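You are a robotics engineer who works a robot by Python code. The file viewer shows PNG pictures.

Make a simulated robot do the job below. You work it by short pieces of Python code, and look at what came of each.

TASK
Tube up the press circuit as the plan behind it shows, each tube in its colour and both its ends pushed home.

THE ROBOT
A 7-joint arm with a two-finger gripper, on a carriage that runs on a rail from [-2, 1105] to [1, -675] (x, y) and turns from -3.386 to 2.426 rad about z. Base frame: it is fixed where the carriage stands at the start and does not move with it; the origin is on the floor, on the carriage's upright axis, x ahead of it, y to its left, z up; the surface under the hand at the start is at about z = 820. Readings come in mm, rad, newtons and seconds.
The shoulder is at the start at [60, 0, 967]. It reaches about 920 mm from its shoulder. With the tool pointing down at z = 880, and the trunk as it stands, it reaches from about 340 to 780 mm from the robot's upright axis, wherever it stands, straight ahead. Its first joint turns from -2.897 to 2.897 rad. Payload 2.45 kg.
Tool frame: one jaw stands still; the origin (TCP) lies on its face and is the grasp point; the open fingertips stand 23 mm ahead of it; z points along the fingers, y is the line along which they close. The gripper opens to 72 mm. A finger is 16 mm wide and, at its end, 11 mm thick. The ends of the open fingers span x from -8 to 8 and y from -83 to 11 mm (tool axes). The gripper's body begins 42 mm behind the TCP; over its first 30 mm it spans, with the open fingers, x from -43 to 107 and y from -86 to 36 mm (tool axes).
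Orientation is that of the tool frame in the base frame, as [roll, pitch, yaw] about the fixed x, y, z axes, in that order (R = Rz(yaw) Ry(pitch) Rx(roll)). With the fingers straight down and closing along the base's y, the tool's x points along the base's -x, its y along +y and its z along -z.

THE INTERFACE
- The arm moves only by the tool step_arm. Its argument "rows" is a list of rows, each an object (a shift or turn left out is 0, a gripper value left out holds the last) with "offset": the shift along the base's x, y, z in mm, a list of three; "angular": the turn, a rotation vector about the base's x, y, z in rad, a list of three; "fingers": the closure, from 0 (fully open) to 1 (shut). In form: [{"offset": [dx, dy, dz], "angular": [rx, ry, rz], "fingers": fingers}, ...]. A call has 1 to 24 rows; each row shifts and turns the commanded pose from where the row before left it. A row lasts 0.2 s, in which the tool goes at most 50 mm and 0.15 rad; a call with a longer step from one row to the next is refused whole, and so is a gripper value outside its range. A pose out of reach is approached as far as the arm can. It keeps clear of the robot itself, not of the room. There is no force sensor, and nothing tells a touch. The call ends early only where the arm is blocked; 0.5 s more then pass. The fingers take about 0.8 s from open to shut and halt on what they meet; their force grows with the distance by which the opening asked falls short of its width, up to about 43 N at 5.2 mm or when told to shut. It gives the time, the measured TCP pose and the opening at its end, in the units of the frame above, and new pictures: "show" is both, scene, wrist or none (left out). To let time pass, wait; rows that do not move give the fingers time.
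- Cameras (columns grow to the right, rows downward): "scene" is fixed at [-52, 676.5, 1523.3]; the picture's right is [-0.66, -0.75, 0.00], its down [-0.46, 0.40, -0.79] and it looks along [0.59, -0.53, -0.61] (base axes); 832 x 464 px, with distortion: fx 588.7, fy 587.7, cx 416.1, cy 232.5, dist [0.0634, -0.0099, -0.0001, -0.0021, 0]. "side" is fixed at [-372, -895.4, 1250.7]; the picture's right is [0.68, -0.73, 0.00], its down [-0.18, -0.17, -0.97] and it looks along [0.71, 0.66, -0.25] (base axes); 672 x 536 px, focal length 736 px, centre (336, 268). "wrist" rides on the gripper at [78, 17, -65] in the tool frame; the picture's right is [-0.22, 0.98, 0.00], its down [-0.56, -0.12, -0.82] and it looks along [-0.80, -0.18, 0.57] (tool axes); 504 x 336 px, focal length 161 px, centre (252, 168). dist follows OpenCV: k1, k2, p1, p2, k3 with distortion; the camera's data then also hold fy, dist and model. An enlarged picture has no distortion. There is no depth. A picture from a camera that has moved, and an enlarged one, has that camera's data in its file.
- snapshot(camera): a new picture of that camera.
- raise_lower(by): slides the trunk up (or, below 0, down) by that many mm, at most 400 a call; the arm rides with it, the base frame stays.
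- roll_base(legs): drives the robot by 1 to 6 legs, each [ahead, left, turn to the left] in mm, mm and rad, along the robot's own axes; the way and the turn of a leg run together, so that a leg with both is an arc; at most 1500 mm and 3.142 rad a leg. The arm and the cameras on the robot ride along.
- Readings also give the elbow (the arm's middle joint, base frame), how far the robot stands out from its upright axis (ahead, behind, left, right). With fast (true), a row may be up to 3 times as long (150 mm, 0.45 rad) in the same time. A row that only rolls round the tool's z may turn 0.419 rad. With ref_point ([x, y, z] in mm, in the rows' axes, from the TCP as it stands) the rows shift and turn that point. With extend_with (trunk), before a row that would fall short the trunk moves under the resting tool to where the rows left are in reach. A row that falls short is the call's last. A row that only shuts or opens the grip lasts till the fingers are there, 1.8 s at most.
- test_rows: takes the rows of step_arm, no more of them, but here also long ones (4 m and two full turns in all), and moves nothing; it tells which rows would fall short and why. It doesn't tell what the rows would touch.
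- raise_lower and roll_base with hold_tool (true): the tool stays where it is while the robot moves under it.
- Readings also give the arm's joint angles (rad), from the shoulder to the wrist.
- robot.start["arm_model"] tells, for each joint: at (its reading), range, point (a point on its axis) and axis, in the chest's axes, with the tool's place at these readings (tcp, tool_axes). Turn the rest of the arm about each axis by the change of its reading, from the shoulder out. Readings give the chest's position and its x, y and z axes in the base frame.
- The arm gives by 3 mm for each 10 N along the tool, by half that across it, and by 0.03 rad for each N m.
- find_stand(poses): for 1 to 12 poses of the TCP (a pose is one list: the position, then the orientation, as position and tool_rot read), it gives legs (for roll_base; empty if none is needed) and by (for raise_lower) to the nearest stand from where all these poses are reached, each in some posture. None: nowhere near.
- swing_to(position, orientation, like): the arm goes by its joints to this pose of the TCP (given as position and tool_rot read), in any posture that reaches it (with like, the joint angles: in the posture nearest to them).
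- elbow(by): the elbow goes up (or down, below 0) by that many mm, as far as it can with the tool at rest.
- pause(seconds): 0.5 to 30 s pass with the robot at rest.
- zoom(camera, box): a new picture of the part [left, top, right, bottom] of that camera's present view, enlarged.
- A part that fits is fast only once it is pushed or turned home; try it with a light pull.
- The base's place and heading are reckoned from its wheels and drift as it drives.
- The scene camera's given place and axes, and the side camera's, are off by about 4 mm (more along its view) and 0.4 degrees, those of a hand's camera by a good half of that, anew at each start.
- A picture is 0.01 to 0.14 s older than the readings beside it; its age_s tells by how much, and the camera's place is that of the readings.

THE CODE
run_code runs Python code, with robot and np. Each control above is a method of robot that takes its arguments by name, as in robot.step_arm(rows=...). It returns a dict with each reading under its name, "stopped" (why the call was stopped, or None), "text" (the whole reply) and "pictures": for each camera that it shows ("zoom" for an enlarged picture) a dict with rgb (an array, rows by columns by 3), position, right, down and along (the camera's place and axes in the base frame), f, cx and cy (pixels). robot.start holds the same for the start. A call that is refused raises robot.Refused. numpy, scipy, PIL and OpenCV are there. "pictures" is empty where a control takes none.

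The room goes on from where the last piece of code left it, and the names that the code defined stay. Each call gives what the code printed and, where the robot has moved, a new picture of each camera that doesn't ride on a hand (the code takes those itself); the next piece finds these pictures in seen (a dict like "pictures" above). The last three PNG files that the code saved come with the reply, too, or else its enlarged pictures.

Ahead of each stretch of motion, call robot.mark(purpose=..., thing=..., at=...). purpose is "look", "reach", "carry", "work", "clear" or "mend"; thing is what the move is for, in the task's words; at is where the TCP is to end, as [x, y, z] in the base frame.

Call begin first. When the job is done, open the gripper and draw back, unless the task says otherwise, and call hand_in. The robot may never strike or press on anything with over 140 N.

Request:
begin()

```text
The code runs in /workdir/runs/start0.
time_s: 0.0
position: [418.2, -55.0, 1175.6]
tool_rot: [-3.14, 0.0, 3.142]
width: 72.1
joint angles: [0.021, -0.009, -0.129, 1.744, -0.513, 1.686, -0.663]
elbow: [92.7, -7.0, 1376.4]
trunk travel left (down, up): [-450.0, 140.0]
robot x, y, heading: [2.9, 2.6, -0.0]
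stands out: [480.0, 228.0, 1315.0, 885.0]
chest position: [-0.3, -0.9, 966.6]
chest axes: [[1.0, 0.0, 0.0], [0.0, 1.0, 0.0], [0.0, 0.0, 1.0]]
at 0 s; pictures: scene, side
```

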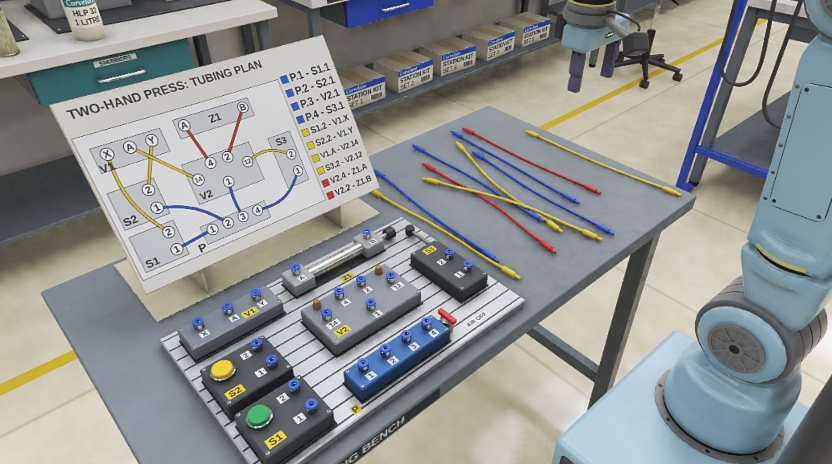

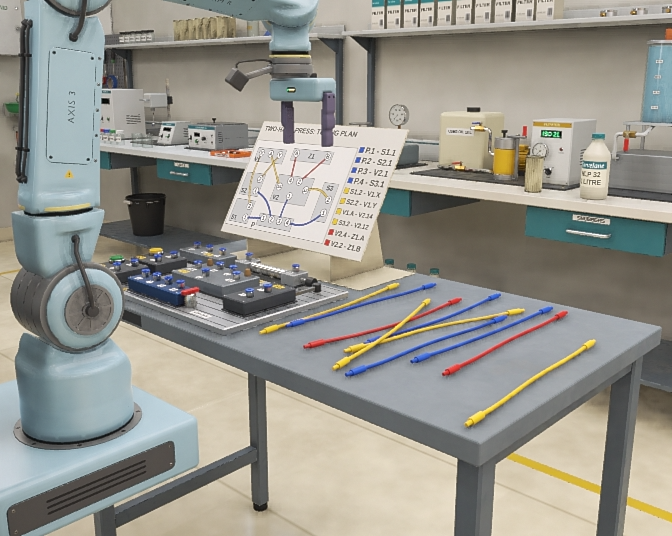

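```python
import os, json
print(robot.start.keys())
print(robot.start['text'] if 'text' in robot.start else '')
print(robot.start['arm_model'])
for k,v in robot.start['pictures'].items():
    print(k, {a:b for a,b in v.items() if a!='rgb'})
from PIL import Image
def save(p,name):
    Image.fromarray(p['rgb'] if isinstance(p,dict) else p).save(name)
z=robot.zoom(camera='scene',box=[40,30,400,300]); save(z['pictures']['zoom'],'plan.png'); print({a:b for a,b in z['pictures']['zoom'].items() if a!='rgb'}, z['pictures']['zoom']['rgb'].shape)
z=robot.zoom(camera='scene',box=[150,200,540,464]); save(z['pictures']['zoom'],'board.png')
z=robot.zoom(camera='scene',box=[350,100,710,300]); save(z['pictures']['zoom'],'tubes.png')
```

```text
dict_keys(['stopped', 'text', 'time_s', 'position', 'tool_rot', 'width', 'joint angles', 'elbow', 'trunk travel left (down, up)', 'robot x, y, heading', 'stands out', 'chest position', 'chest axes', 'pictures', 'arm_model'])
time_s: 0.0
position: [418.2, -55.0, 1175.6]
tool_rot: [-3.14, 0.0, 3.142]
width: 72.1
joint angles: [0.021, -0.009, -0.129, 1.744, -0.513, 1.686, -0.663]
elbow: [92.7, -7.0, 1376.4]
trunk travel left (down, up): [-450.0, 140.0]
robot x, y, heading: [2.9, 2.6, -0.0]
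stands out: [480.0, 228.0, 1315.0, 885.0]
chest position: [-0.3, -0.9, 966.6]
chest axes: [[1.0, 0.0, 0.0], [0.0, 1.0, 0.0], [0.0, 0.0, 1.0]]
{'at': [0.02182, -0.0082, -0.12985, 1.74323, -0.51278, 1.68651, -0.66323], 'range': [[-2.86234, 2.86234], [-1.46608, 2.05949], [-2.56563, 2.56563], [0.03491, 2.56563], [-2.86234, 2.86234], [-2.86234, 2.86234], [-3.00197, 3.00197]], 'point': [[60.0, 0.0, -168.4], [60.0, 0.0, 0.0], [59.0, 0.0, 121.8], [94.5, -5.7, 406.2], [201.8, -22.1, 427.0], [416.8, -54.9, 391.0], [416.8, -54.9, 321.0]], 'axis': [[0.0, 0.0, -1.0], [0.0218, 0.9998, 0.0], [-0.0082, 0.0002, 1.0], [0.151, 0.9885, 0.0011], [0.9753, -0.1488, -0.1635], [0.5332, 0.6824, -0.5], [0.0001, 0.0001, -1.0]], 'slides': [False, False, False, False, False, False, False], 'tcp': [416.8, -54.9, 209.4], 'tool_axes': [[-1.0, 0.0001, -0.0001], [0.0001, 1.0, 0.0001], [0.0001, 0.0001, -1.0]]}
scene {'position': array([ -52. ,  676.5, 1523.3]), 'right': array([-0.663 , -0.7486,  0.    ]), 'down': array([-0.4569,  0.4047, -0.7921]), 'along': array([ 0.593 , -0.5252, -0.6104]), 'f': 588.7, 'cx': 416.1, 'cy': 232.5, 'fy': 587.7, 'dist': array([ 0.0634, -0.0099, -0.0001, -0.0021,  0.    ]), 'model': 'radial', 'age_s': 0.068}
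wrist {'position': array([ 339.1,  -37.8, 1242.2]), 'right': array([0.2165, 0.9763, 0.0021]), 'down': array([ 0.5607, -0.1261,  0.8183]), 'along': array([ 0.7992, -0.176 , -0.5748]), 'f': 161.1, 'cx': 252.0, 'cy': 168.0, 'age_s': 0.041}
side {'position': array([-372. , -895.4, 1250.7]), 'right': array([ 0.6848, -0.7287,  0.    ]), 'down': array([-0.1803, -0.1694, -0.9689]), 'along': array([ 0.7061,  0.6635, -0.2474]), 'f': 736.3, 'cx': 336.0, 'cy': 268.0, 'age_s': 0.086}
{'position': array([ -52. ,  676.5, 1523.3]), 'right': array([-0.663 , -0.7486,  0.    ]), 'down': array([-0.4569,  0.4047, -0.7921]), 'along': array([ 0.593 , -0.5252, -0.6104]), 'f': 1009.0, 'cx': 713.9, 'cy': 344.9, 'age_s': 0.068} (461, 832, 3)
at 0 s; pictures: plan.png, board.png, tubes.png
```

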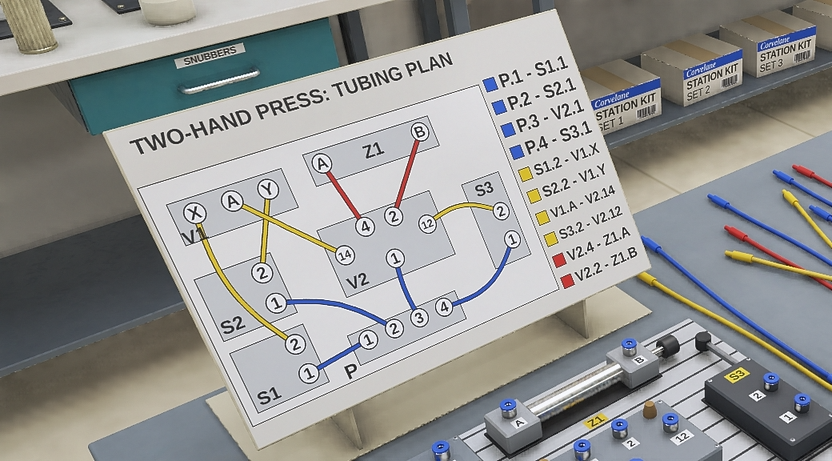

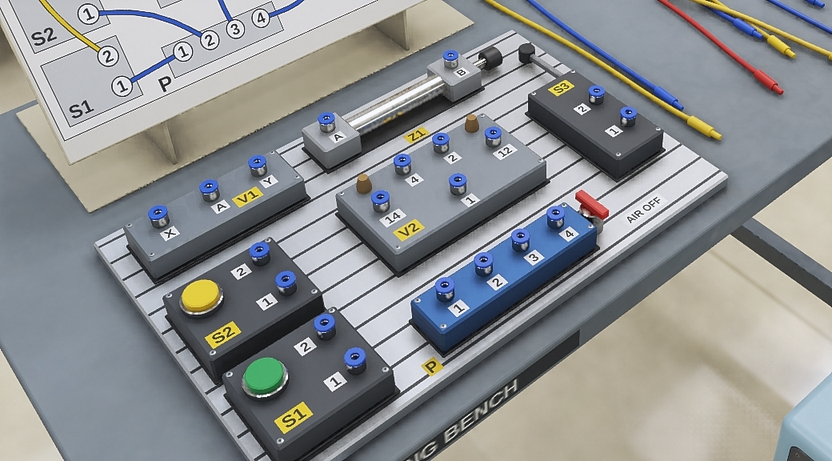

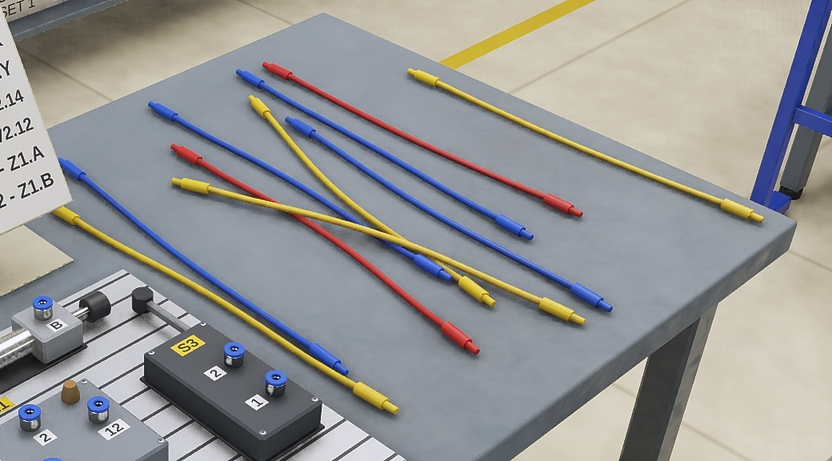

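```python
z=robot.zoom(camera='side',box=[230,260,620,440]); save(z['pictures']['zoom'],'a.png')
z=robot.zoom(camera='side',box=[100,220,360,350]); save(z['pictures']['zoom'],'b.png')
z=robot.snapshot(camera='wrist'); p=z['pictures']['wrist']; Image.fromarray(p['rgb']).resize((1512,1008),Image.LANCZOS).save('c.png')
print(z['text'])
```

```text
taken
at 0 s; pictures: a.png, b.png, c.png
```

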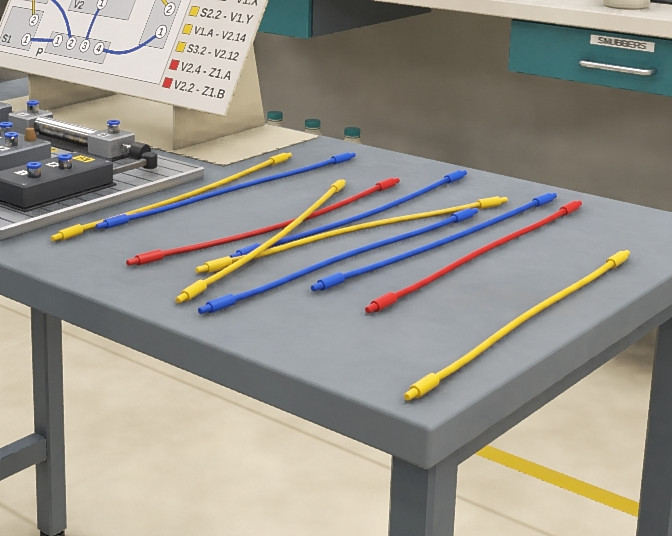

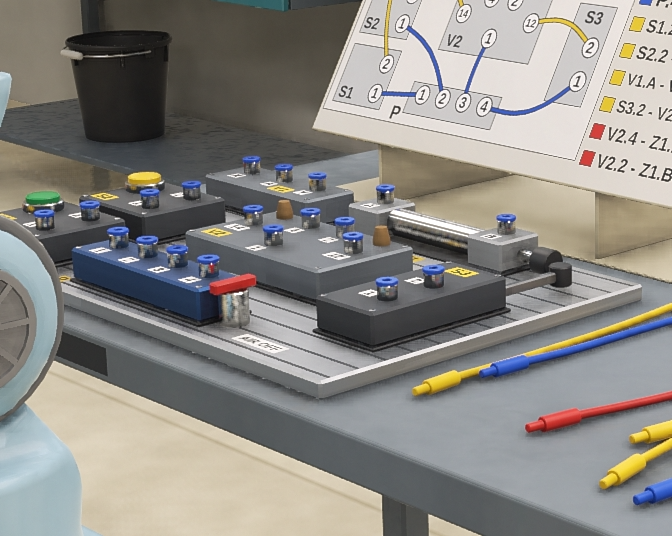

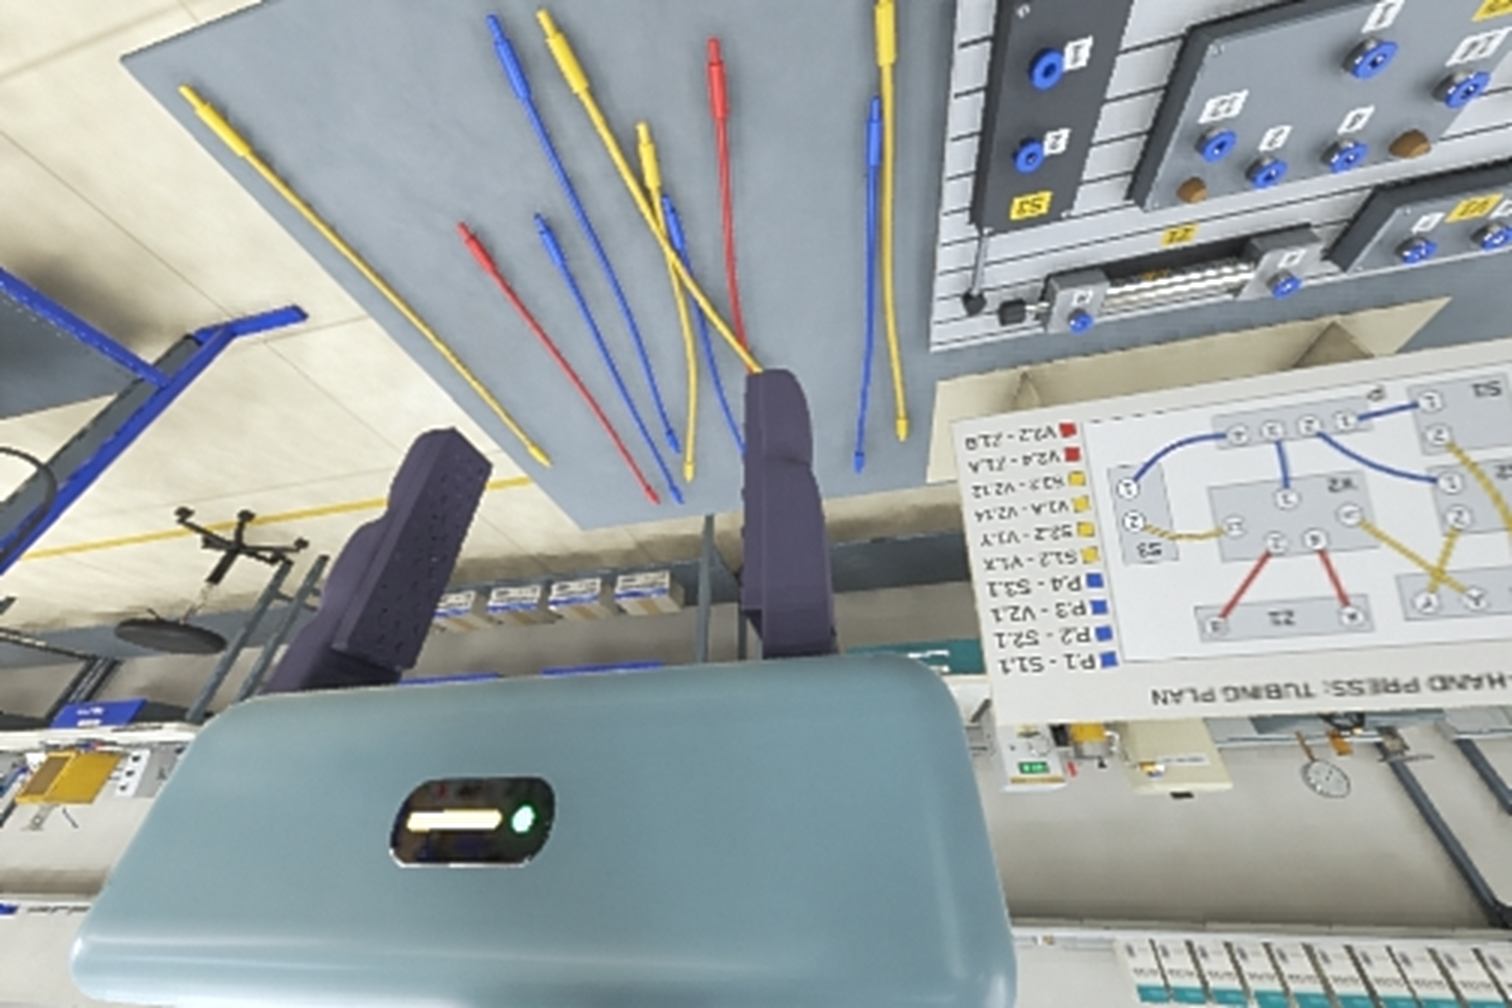

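```python
import cv2, time
from scipy.spatial.transform import Rotation as Rot
from scipy.optimize import least_squares
from PIL import ImageDraw
def camR(p): 
    R=np.array([p['right'],p['down'],p['along']],float)
    u,s,vt=np.linalg.svd(R); return u@vt
def proj(p,X):
    X=np.atleast_2d(np.array(X,float)); c=(X-p['position'])@camR(p).T
    x=c[:,0]/c[:,2]; y=c[:,1]/c[:,2]
    if 'dist' in p and p['dist'] is not None:
        k1,k2,p1,p2,k3=p['dist']; r2=x*x+y*y; d=1+k1*r2+k2*r2*r2+k3*r2**3
        x,y=x*d+2*p1*x*y+p2*(r2+2*x*x), y*d+p1*(r2+2*y*y)+2*p2*x*y
    return np.stack([p['f']*x+p['cx'],p.get('fy',p['f'])*y+p['cy']],1)
def ray(p,uv):
    x=(uv[0]-p['cx'])/p['f']; y=(uv[1]-p['cy'])/p.get('fy',p['f'])
    if 'dist' in p and p['dist'] is not None:
        x,y=cv2.undistortPoints(np.array([[[x,y]]]),np.eye(3),np.array(p['dist']))[0,0]
    d=camR(p).T@np.array([x,y,1.]); return d/np.linalg.norm(d)
def onz(p,uv,z):
    d=ray(p,uv); return p['position']+d*(z-p['position'][2])/d[2]
def tri(obs):
    A=np.zeros((3,3)); b=np.zeros(3)
    for p,uv in obs:
        d=ray(p,uv); M=np.eye(3)-np.outer(d,d); A+=M; b+=M@p['position']
    X=np.linalg.solve(A,b)
    return X,[float(np.linalg.norm(np.cross(X-p['position'],ray(p,uv)))) for p,uv in obs]
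SZ={'scene':(832,464),'side':(672,536),'wrist':(504,336)}
def zoom(cam,box):
    return robot.zoom(camera=cam,box=[int(round(b)) for b in box])['pictures']['zoom']
def mosaic(cam,box,k=6):
    W,H=SZ[cam]; base=robot.snapshot(camera=cam)['pictures'][cam]
    f=base['f']*k; cx=(base['cx']-box[0])*k; cy=(base['cy']-box[1])*k
    w=int((box[2]-box[0])*k); h=int((box[3]-box[1])*k)
    acc=np.zeros((h,w,3),np.float32); wt=np.zeros((h,w),np.float32)
    tw=int(W/k); th=int(H/k)
    nx=max(1,int(np.ceil((box[2]-box[0]-tw)/(tw*0.85)))+1); ny=max(1,int(np.ceil((box[3]-box[1]-th)/(th*0.85)))+1)
    for x0 in np.linspace(box[0],max(box[0],box[2]-tw),nx):
        for y0 in np.linspace(box[1],max(box[1],box[3]-th),ny):
            x0=min(int(x0),W-tw); y0=min(int(y0),H-th)
            p=zoom(cam,[x0,y0,x0+tw,y0+th]); s=f/p['f']
            Hm=np.array([[f,0,cx],[0,f,cy],[0,0,1]])@camR(base)@camR(p).T@np.linalg.inv(np.array([[p['f'],0,p['cx']],[0,p['f'],p['cy']],[0,0,1]]))
            T=np.array([[1,0,.5],[0,1,.5],[0,0,1]]); Hm=np.linalg.inv(T)@Hm@T
            hh,ww=p['rgb'].shape[:2]
            yy,xx=np.mgrid[:hh,:ww]; m=np.clip(np.minimum(np.minimum(xx,ww-1-xx),np.minimum(yy,hh-1-yy))-2,0,30).astype(np.float32)
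            im=cv2.warpPerspective(p['rgb'].astype(np.float32),Hm,(w,h)); mm=cv2.warpPerspective(m,Hm,(w,h))
            acc+=im*mm[...,None]; wt+=mm
    out=dict(position=base['position'],right=base['right'],down=base['down'],along=base['along'],f=f,cx=cx,cy=cy)
    out['rgb']=np.clip(acc/np.maximum(wt,1e-6)[...,None],0,255).astype(np.uint8)
    return out
t=time.time()
sb=mosaic('scene',[150,210,530,464]); st=mosaic('scene',[360,115,695,295]); db=mosaic('side',[100,235,360,340]); dt=mosaic('side',[250,270,610,440])
print(time.time()-t)
save(sb,'sb.png'); save(db,'db.png'); save(st,'st.png')
```

```text
62.575706005096436
at 0 s; pictures: db.png
```

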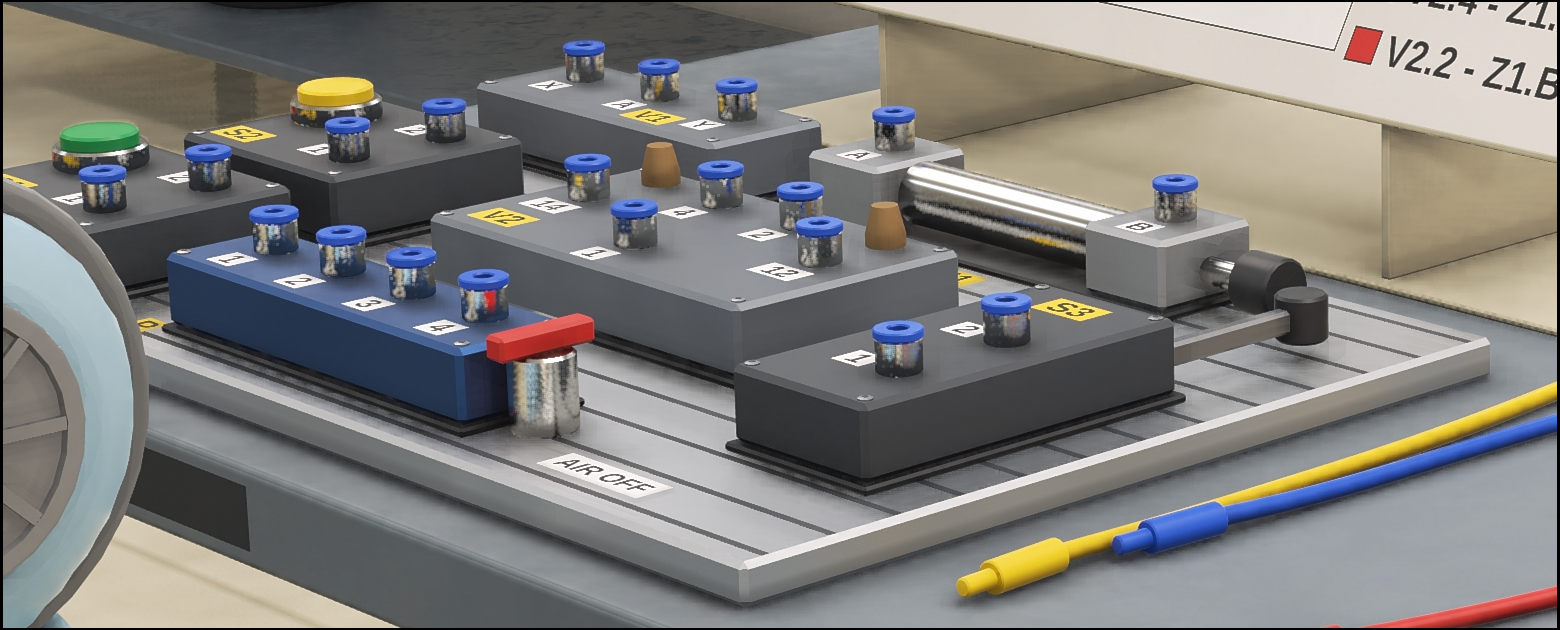

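View /workdir/runs/start0/sb.png

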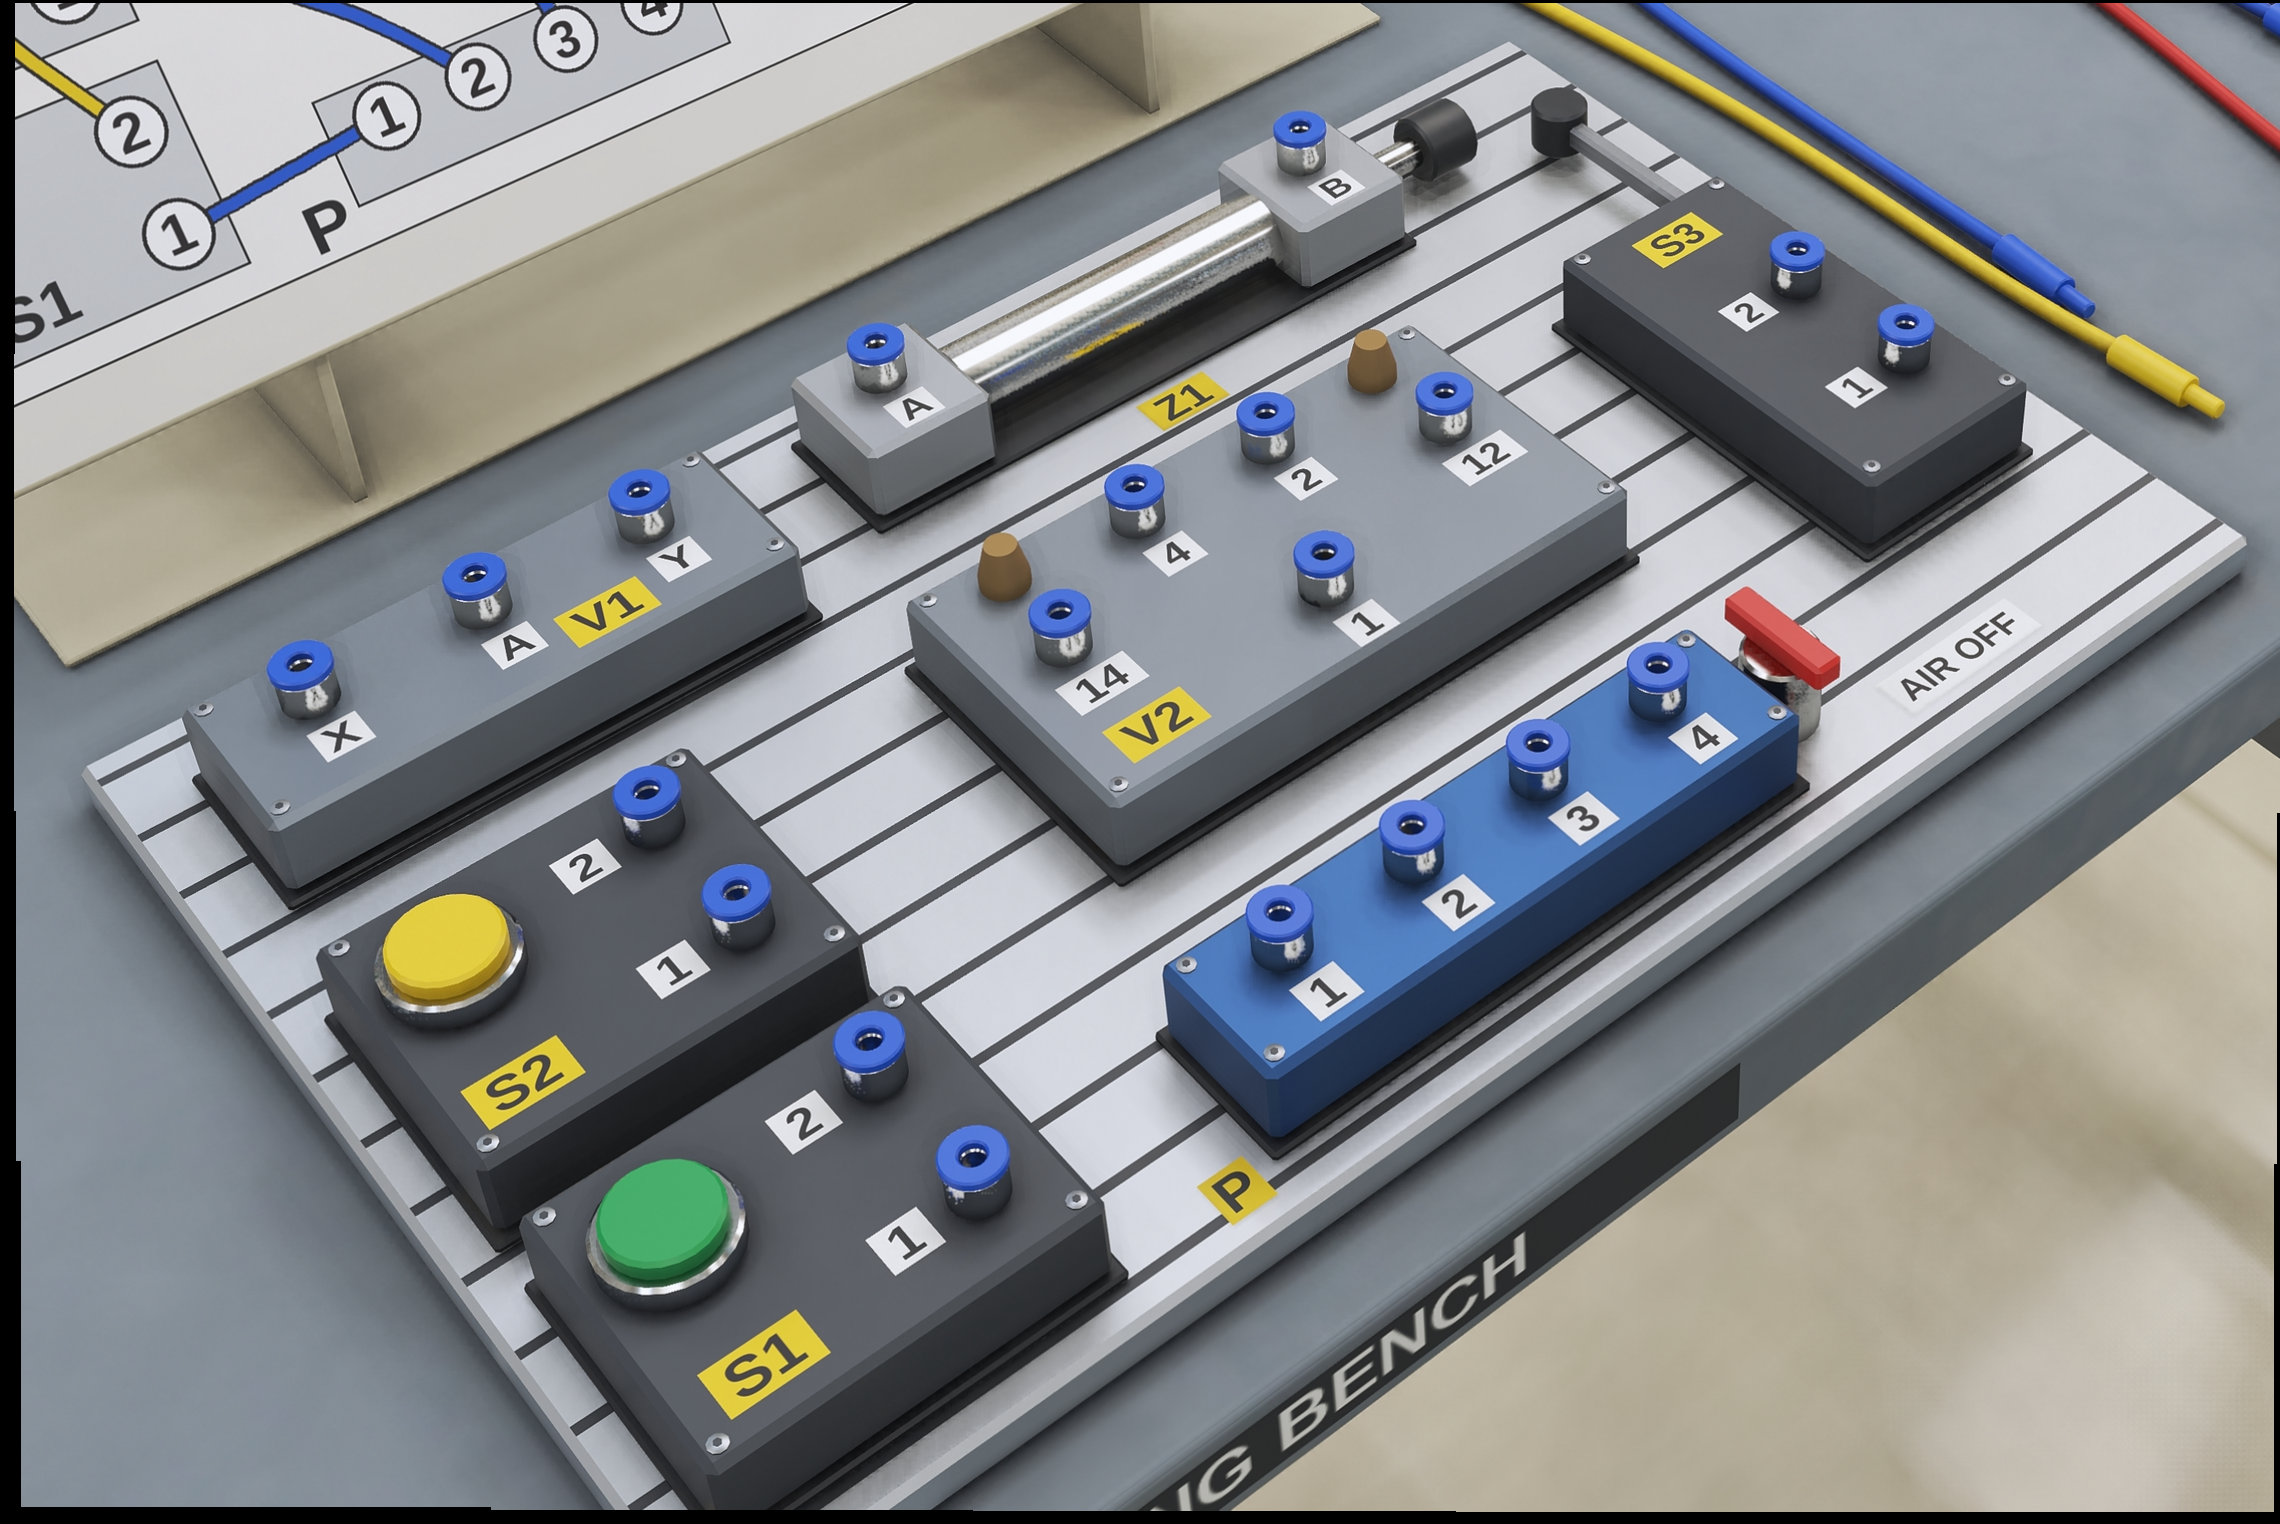

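View /workdir/runs/start0/st.png

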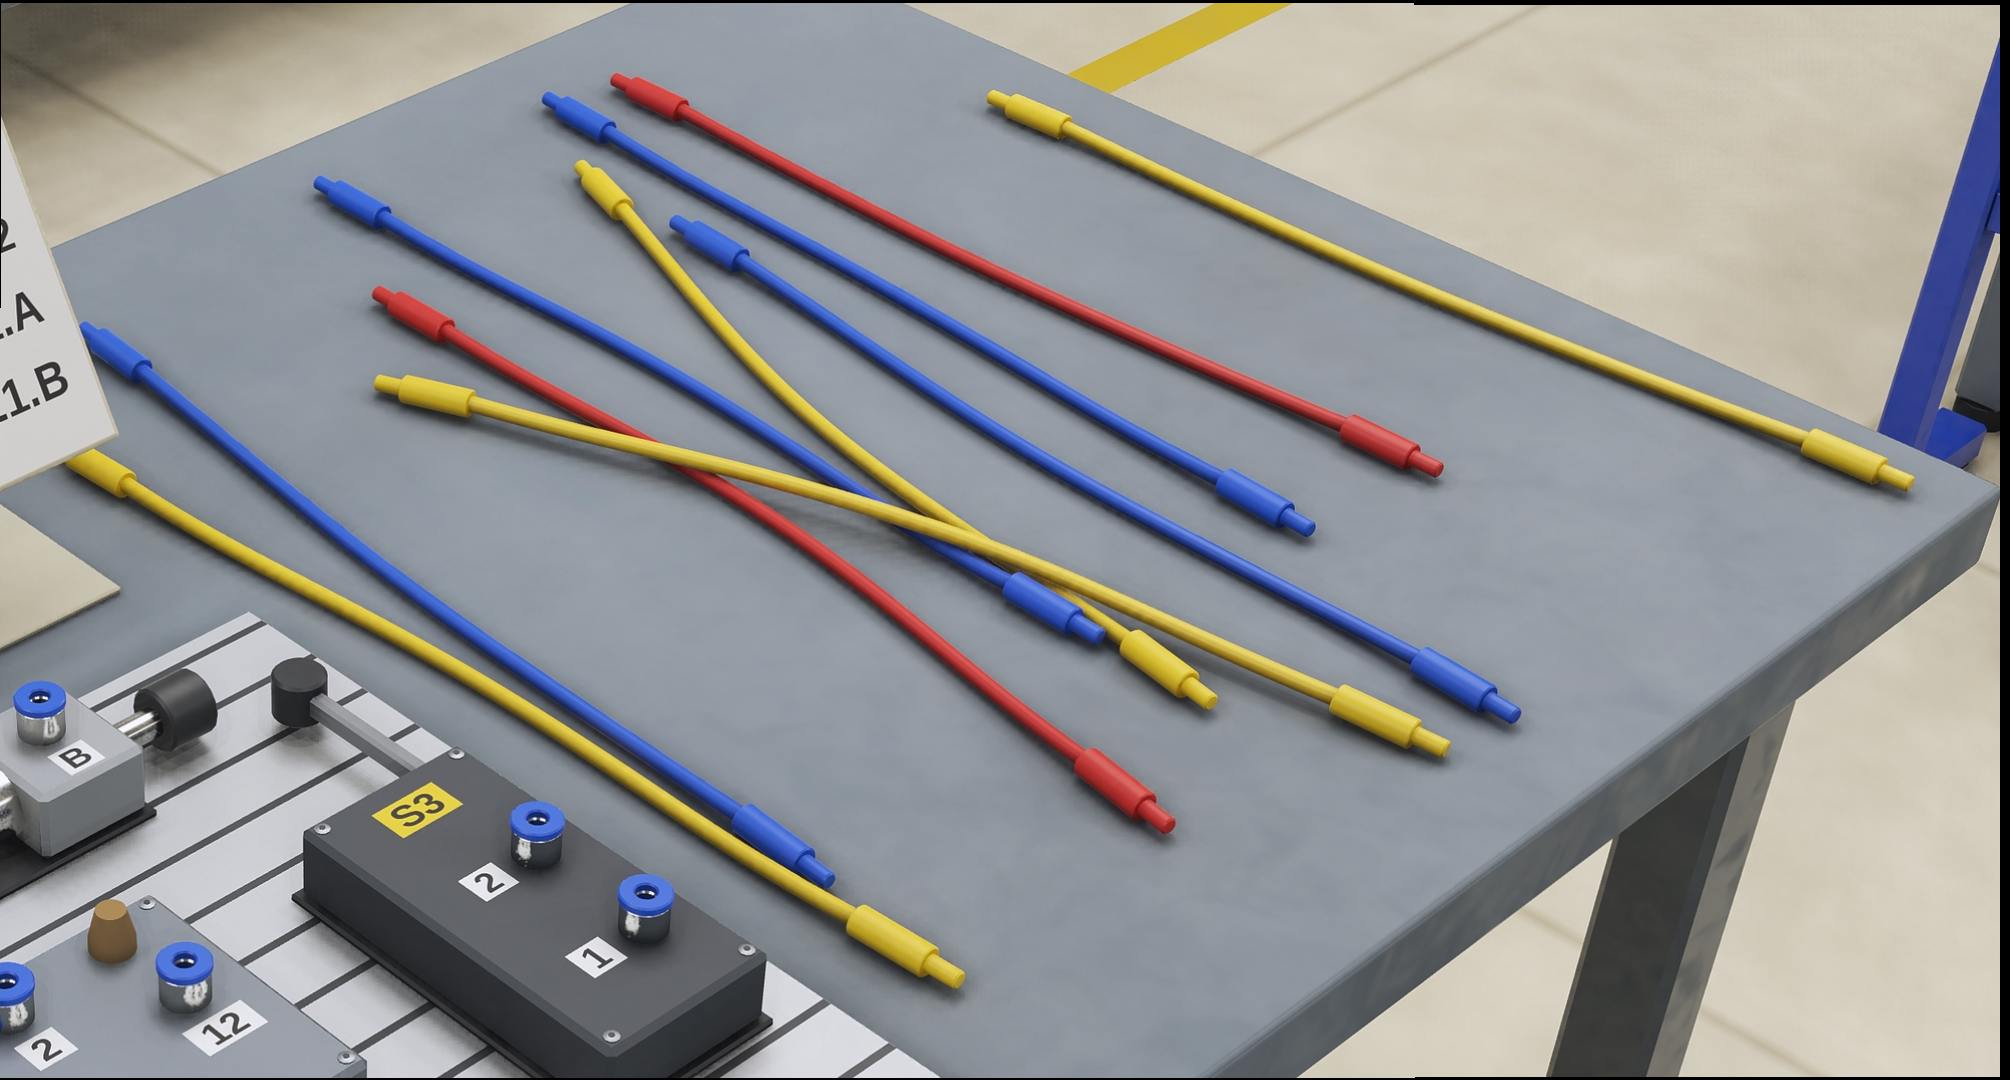

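```python
PS={'V1.X':((300,664),(584,46)),'V1.A':((474,575),(659,64)),'V1.Y':((639,491),(736,84)),
'Z1.A':((875,343),(894,112)),'Z1.B':((1299,128),(1175,180)),
'V2.14':((1059,612),(587,160)),'V2.4':((1134,486),(720,167)),'V2.2':((1265,412),(800,188)),'V2.12':((1444,392),(819,223)),'V2.1':((1323,553),(634,206)),
'S3.2':((1797,250),(1006,300)),'S3.1':((1905,324),(898,329)),
'S2.2':((646,791),(444,104)),'S2.1':((736,891),(347,123)),'S1.2':((869,1040),(208,150)),'S1.1':((973,1155),(102,172)),
'P.1':((1279,910),(274,212)),'P.2':((1411,825),(341,232)),'P.3':((1537,743),(411,255)),'P.4':((1657,665),(483,277))}
for k,(a,b) in PS.items():
    X,e=tri([(sb,a),(db,b)]); print(k,X.round(1),np.round(e,1))
save(dt,'dt.png')
```

```text
V1.X [637.2 505.7 875.6] [4.9 4.9]
V1.A [637.1 457.6 875.6] [5. 5.]
V1.Y [636.8 409.6 875.4] [4.8 4.8]
Z1.A [646.8 329.6 875.4] [5. 5.]
Z1.B [646.4 179.6 875.4] [5. 5.]
V2.14 [524.8 351.7 875.8] [4.8 4.8]
V2.4 [550.6 309.6 875.6] [4.9 4.9]
V2.2 [550.7 265.5 875.7] [4.8 4.8]
V2.12 [524.5 223.6 875.7] [4.8 4.8]
V2.1 [496.8 287.6 875.7] [4.8 4.8]
S3.2 [504.3 107.5 875.5] [4.8 4.8]
S3.1 [460.5 107.7 875.4] [4.7 4.7]
S2.2 [541.1 461.7 875.8] [4.8 4.8]
S2.1 [499.  461.6 876. ] [4.7 4.7]
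S1.2 [441.1 461.6 876.2] [4.8 4.8]
S1.1 [399.1 461.4 876.2] [4.5 4.5]
P.1 [409.1 369.4 876.1] [4.5 4.5]
P.2 [409.  329.6 876.2] [4.7 4.7]
P.3 [409.  289.5 875.8] [4.5 4.5]
P.4 [408.8 249.6 875.9] [4.6 4.6]
at 0 s; pictures: none, as the robot has not moved
```

View /workdir/runs/start0/dt.png

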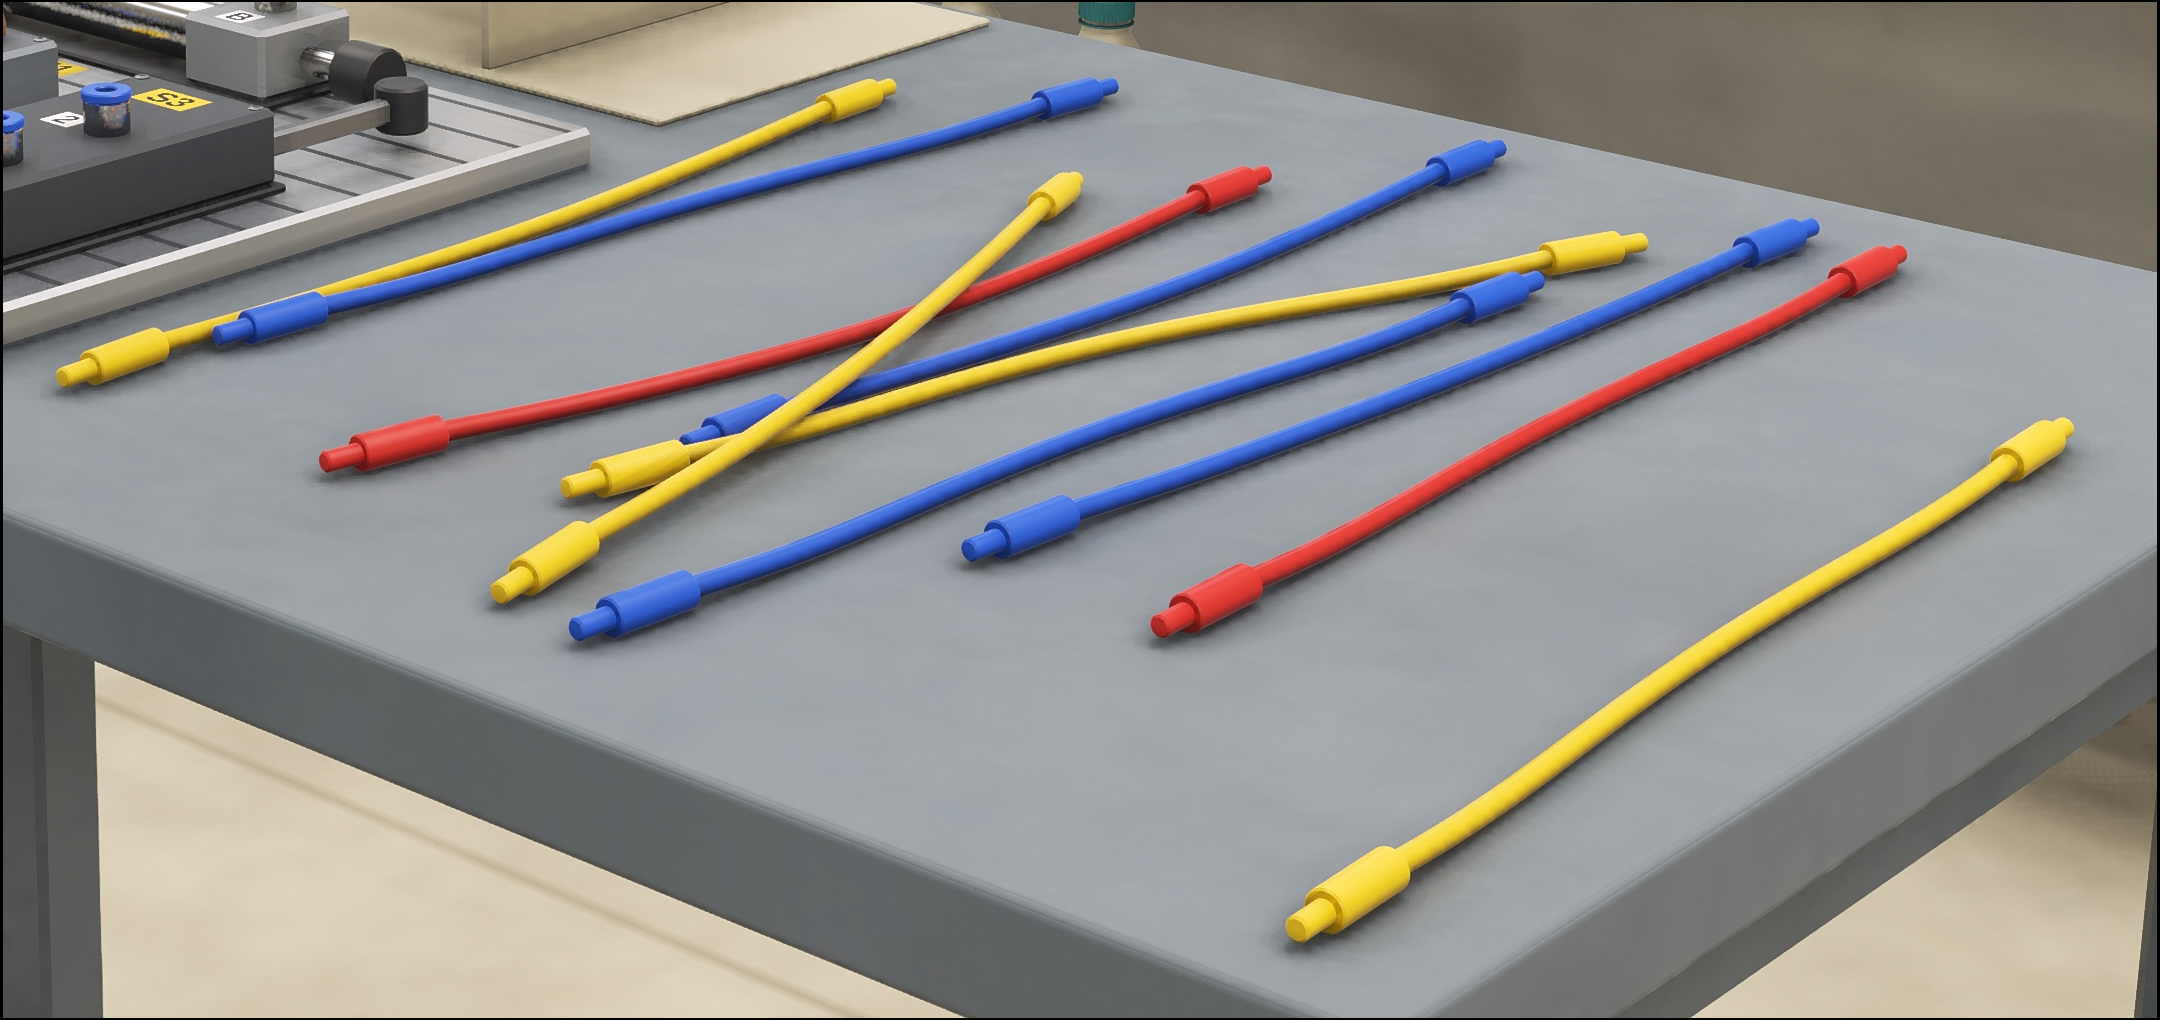

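```python
sg=mosaic('scene',[530,0,669,110]); dg=mosaic('side',[215,20,345,160]); wm=mosaic('wrist',[30,0,504,240],k=4)
save(sg,'sg.png'); save(dg,'dg.png'); save(wm,'wm.png')
```

```text
at 0 s; pictures: sg.png, dg.png, wm.png
```

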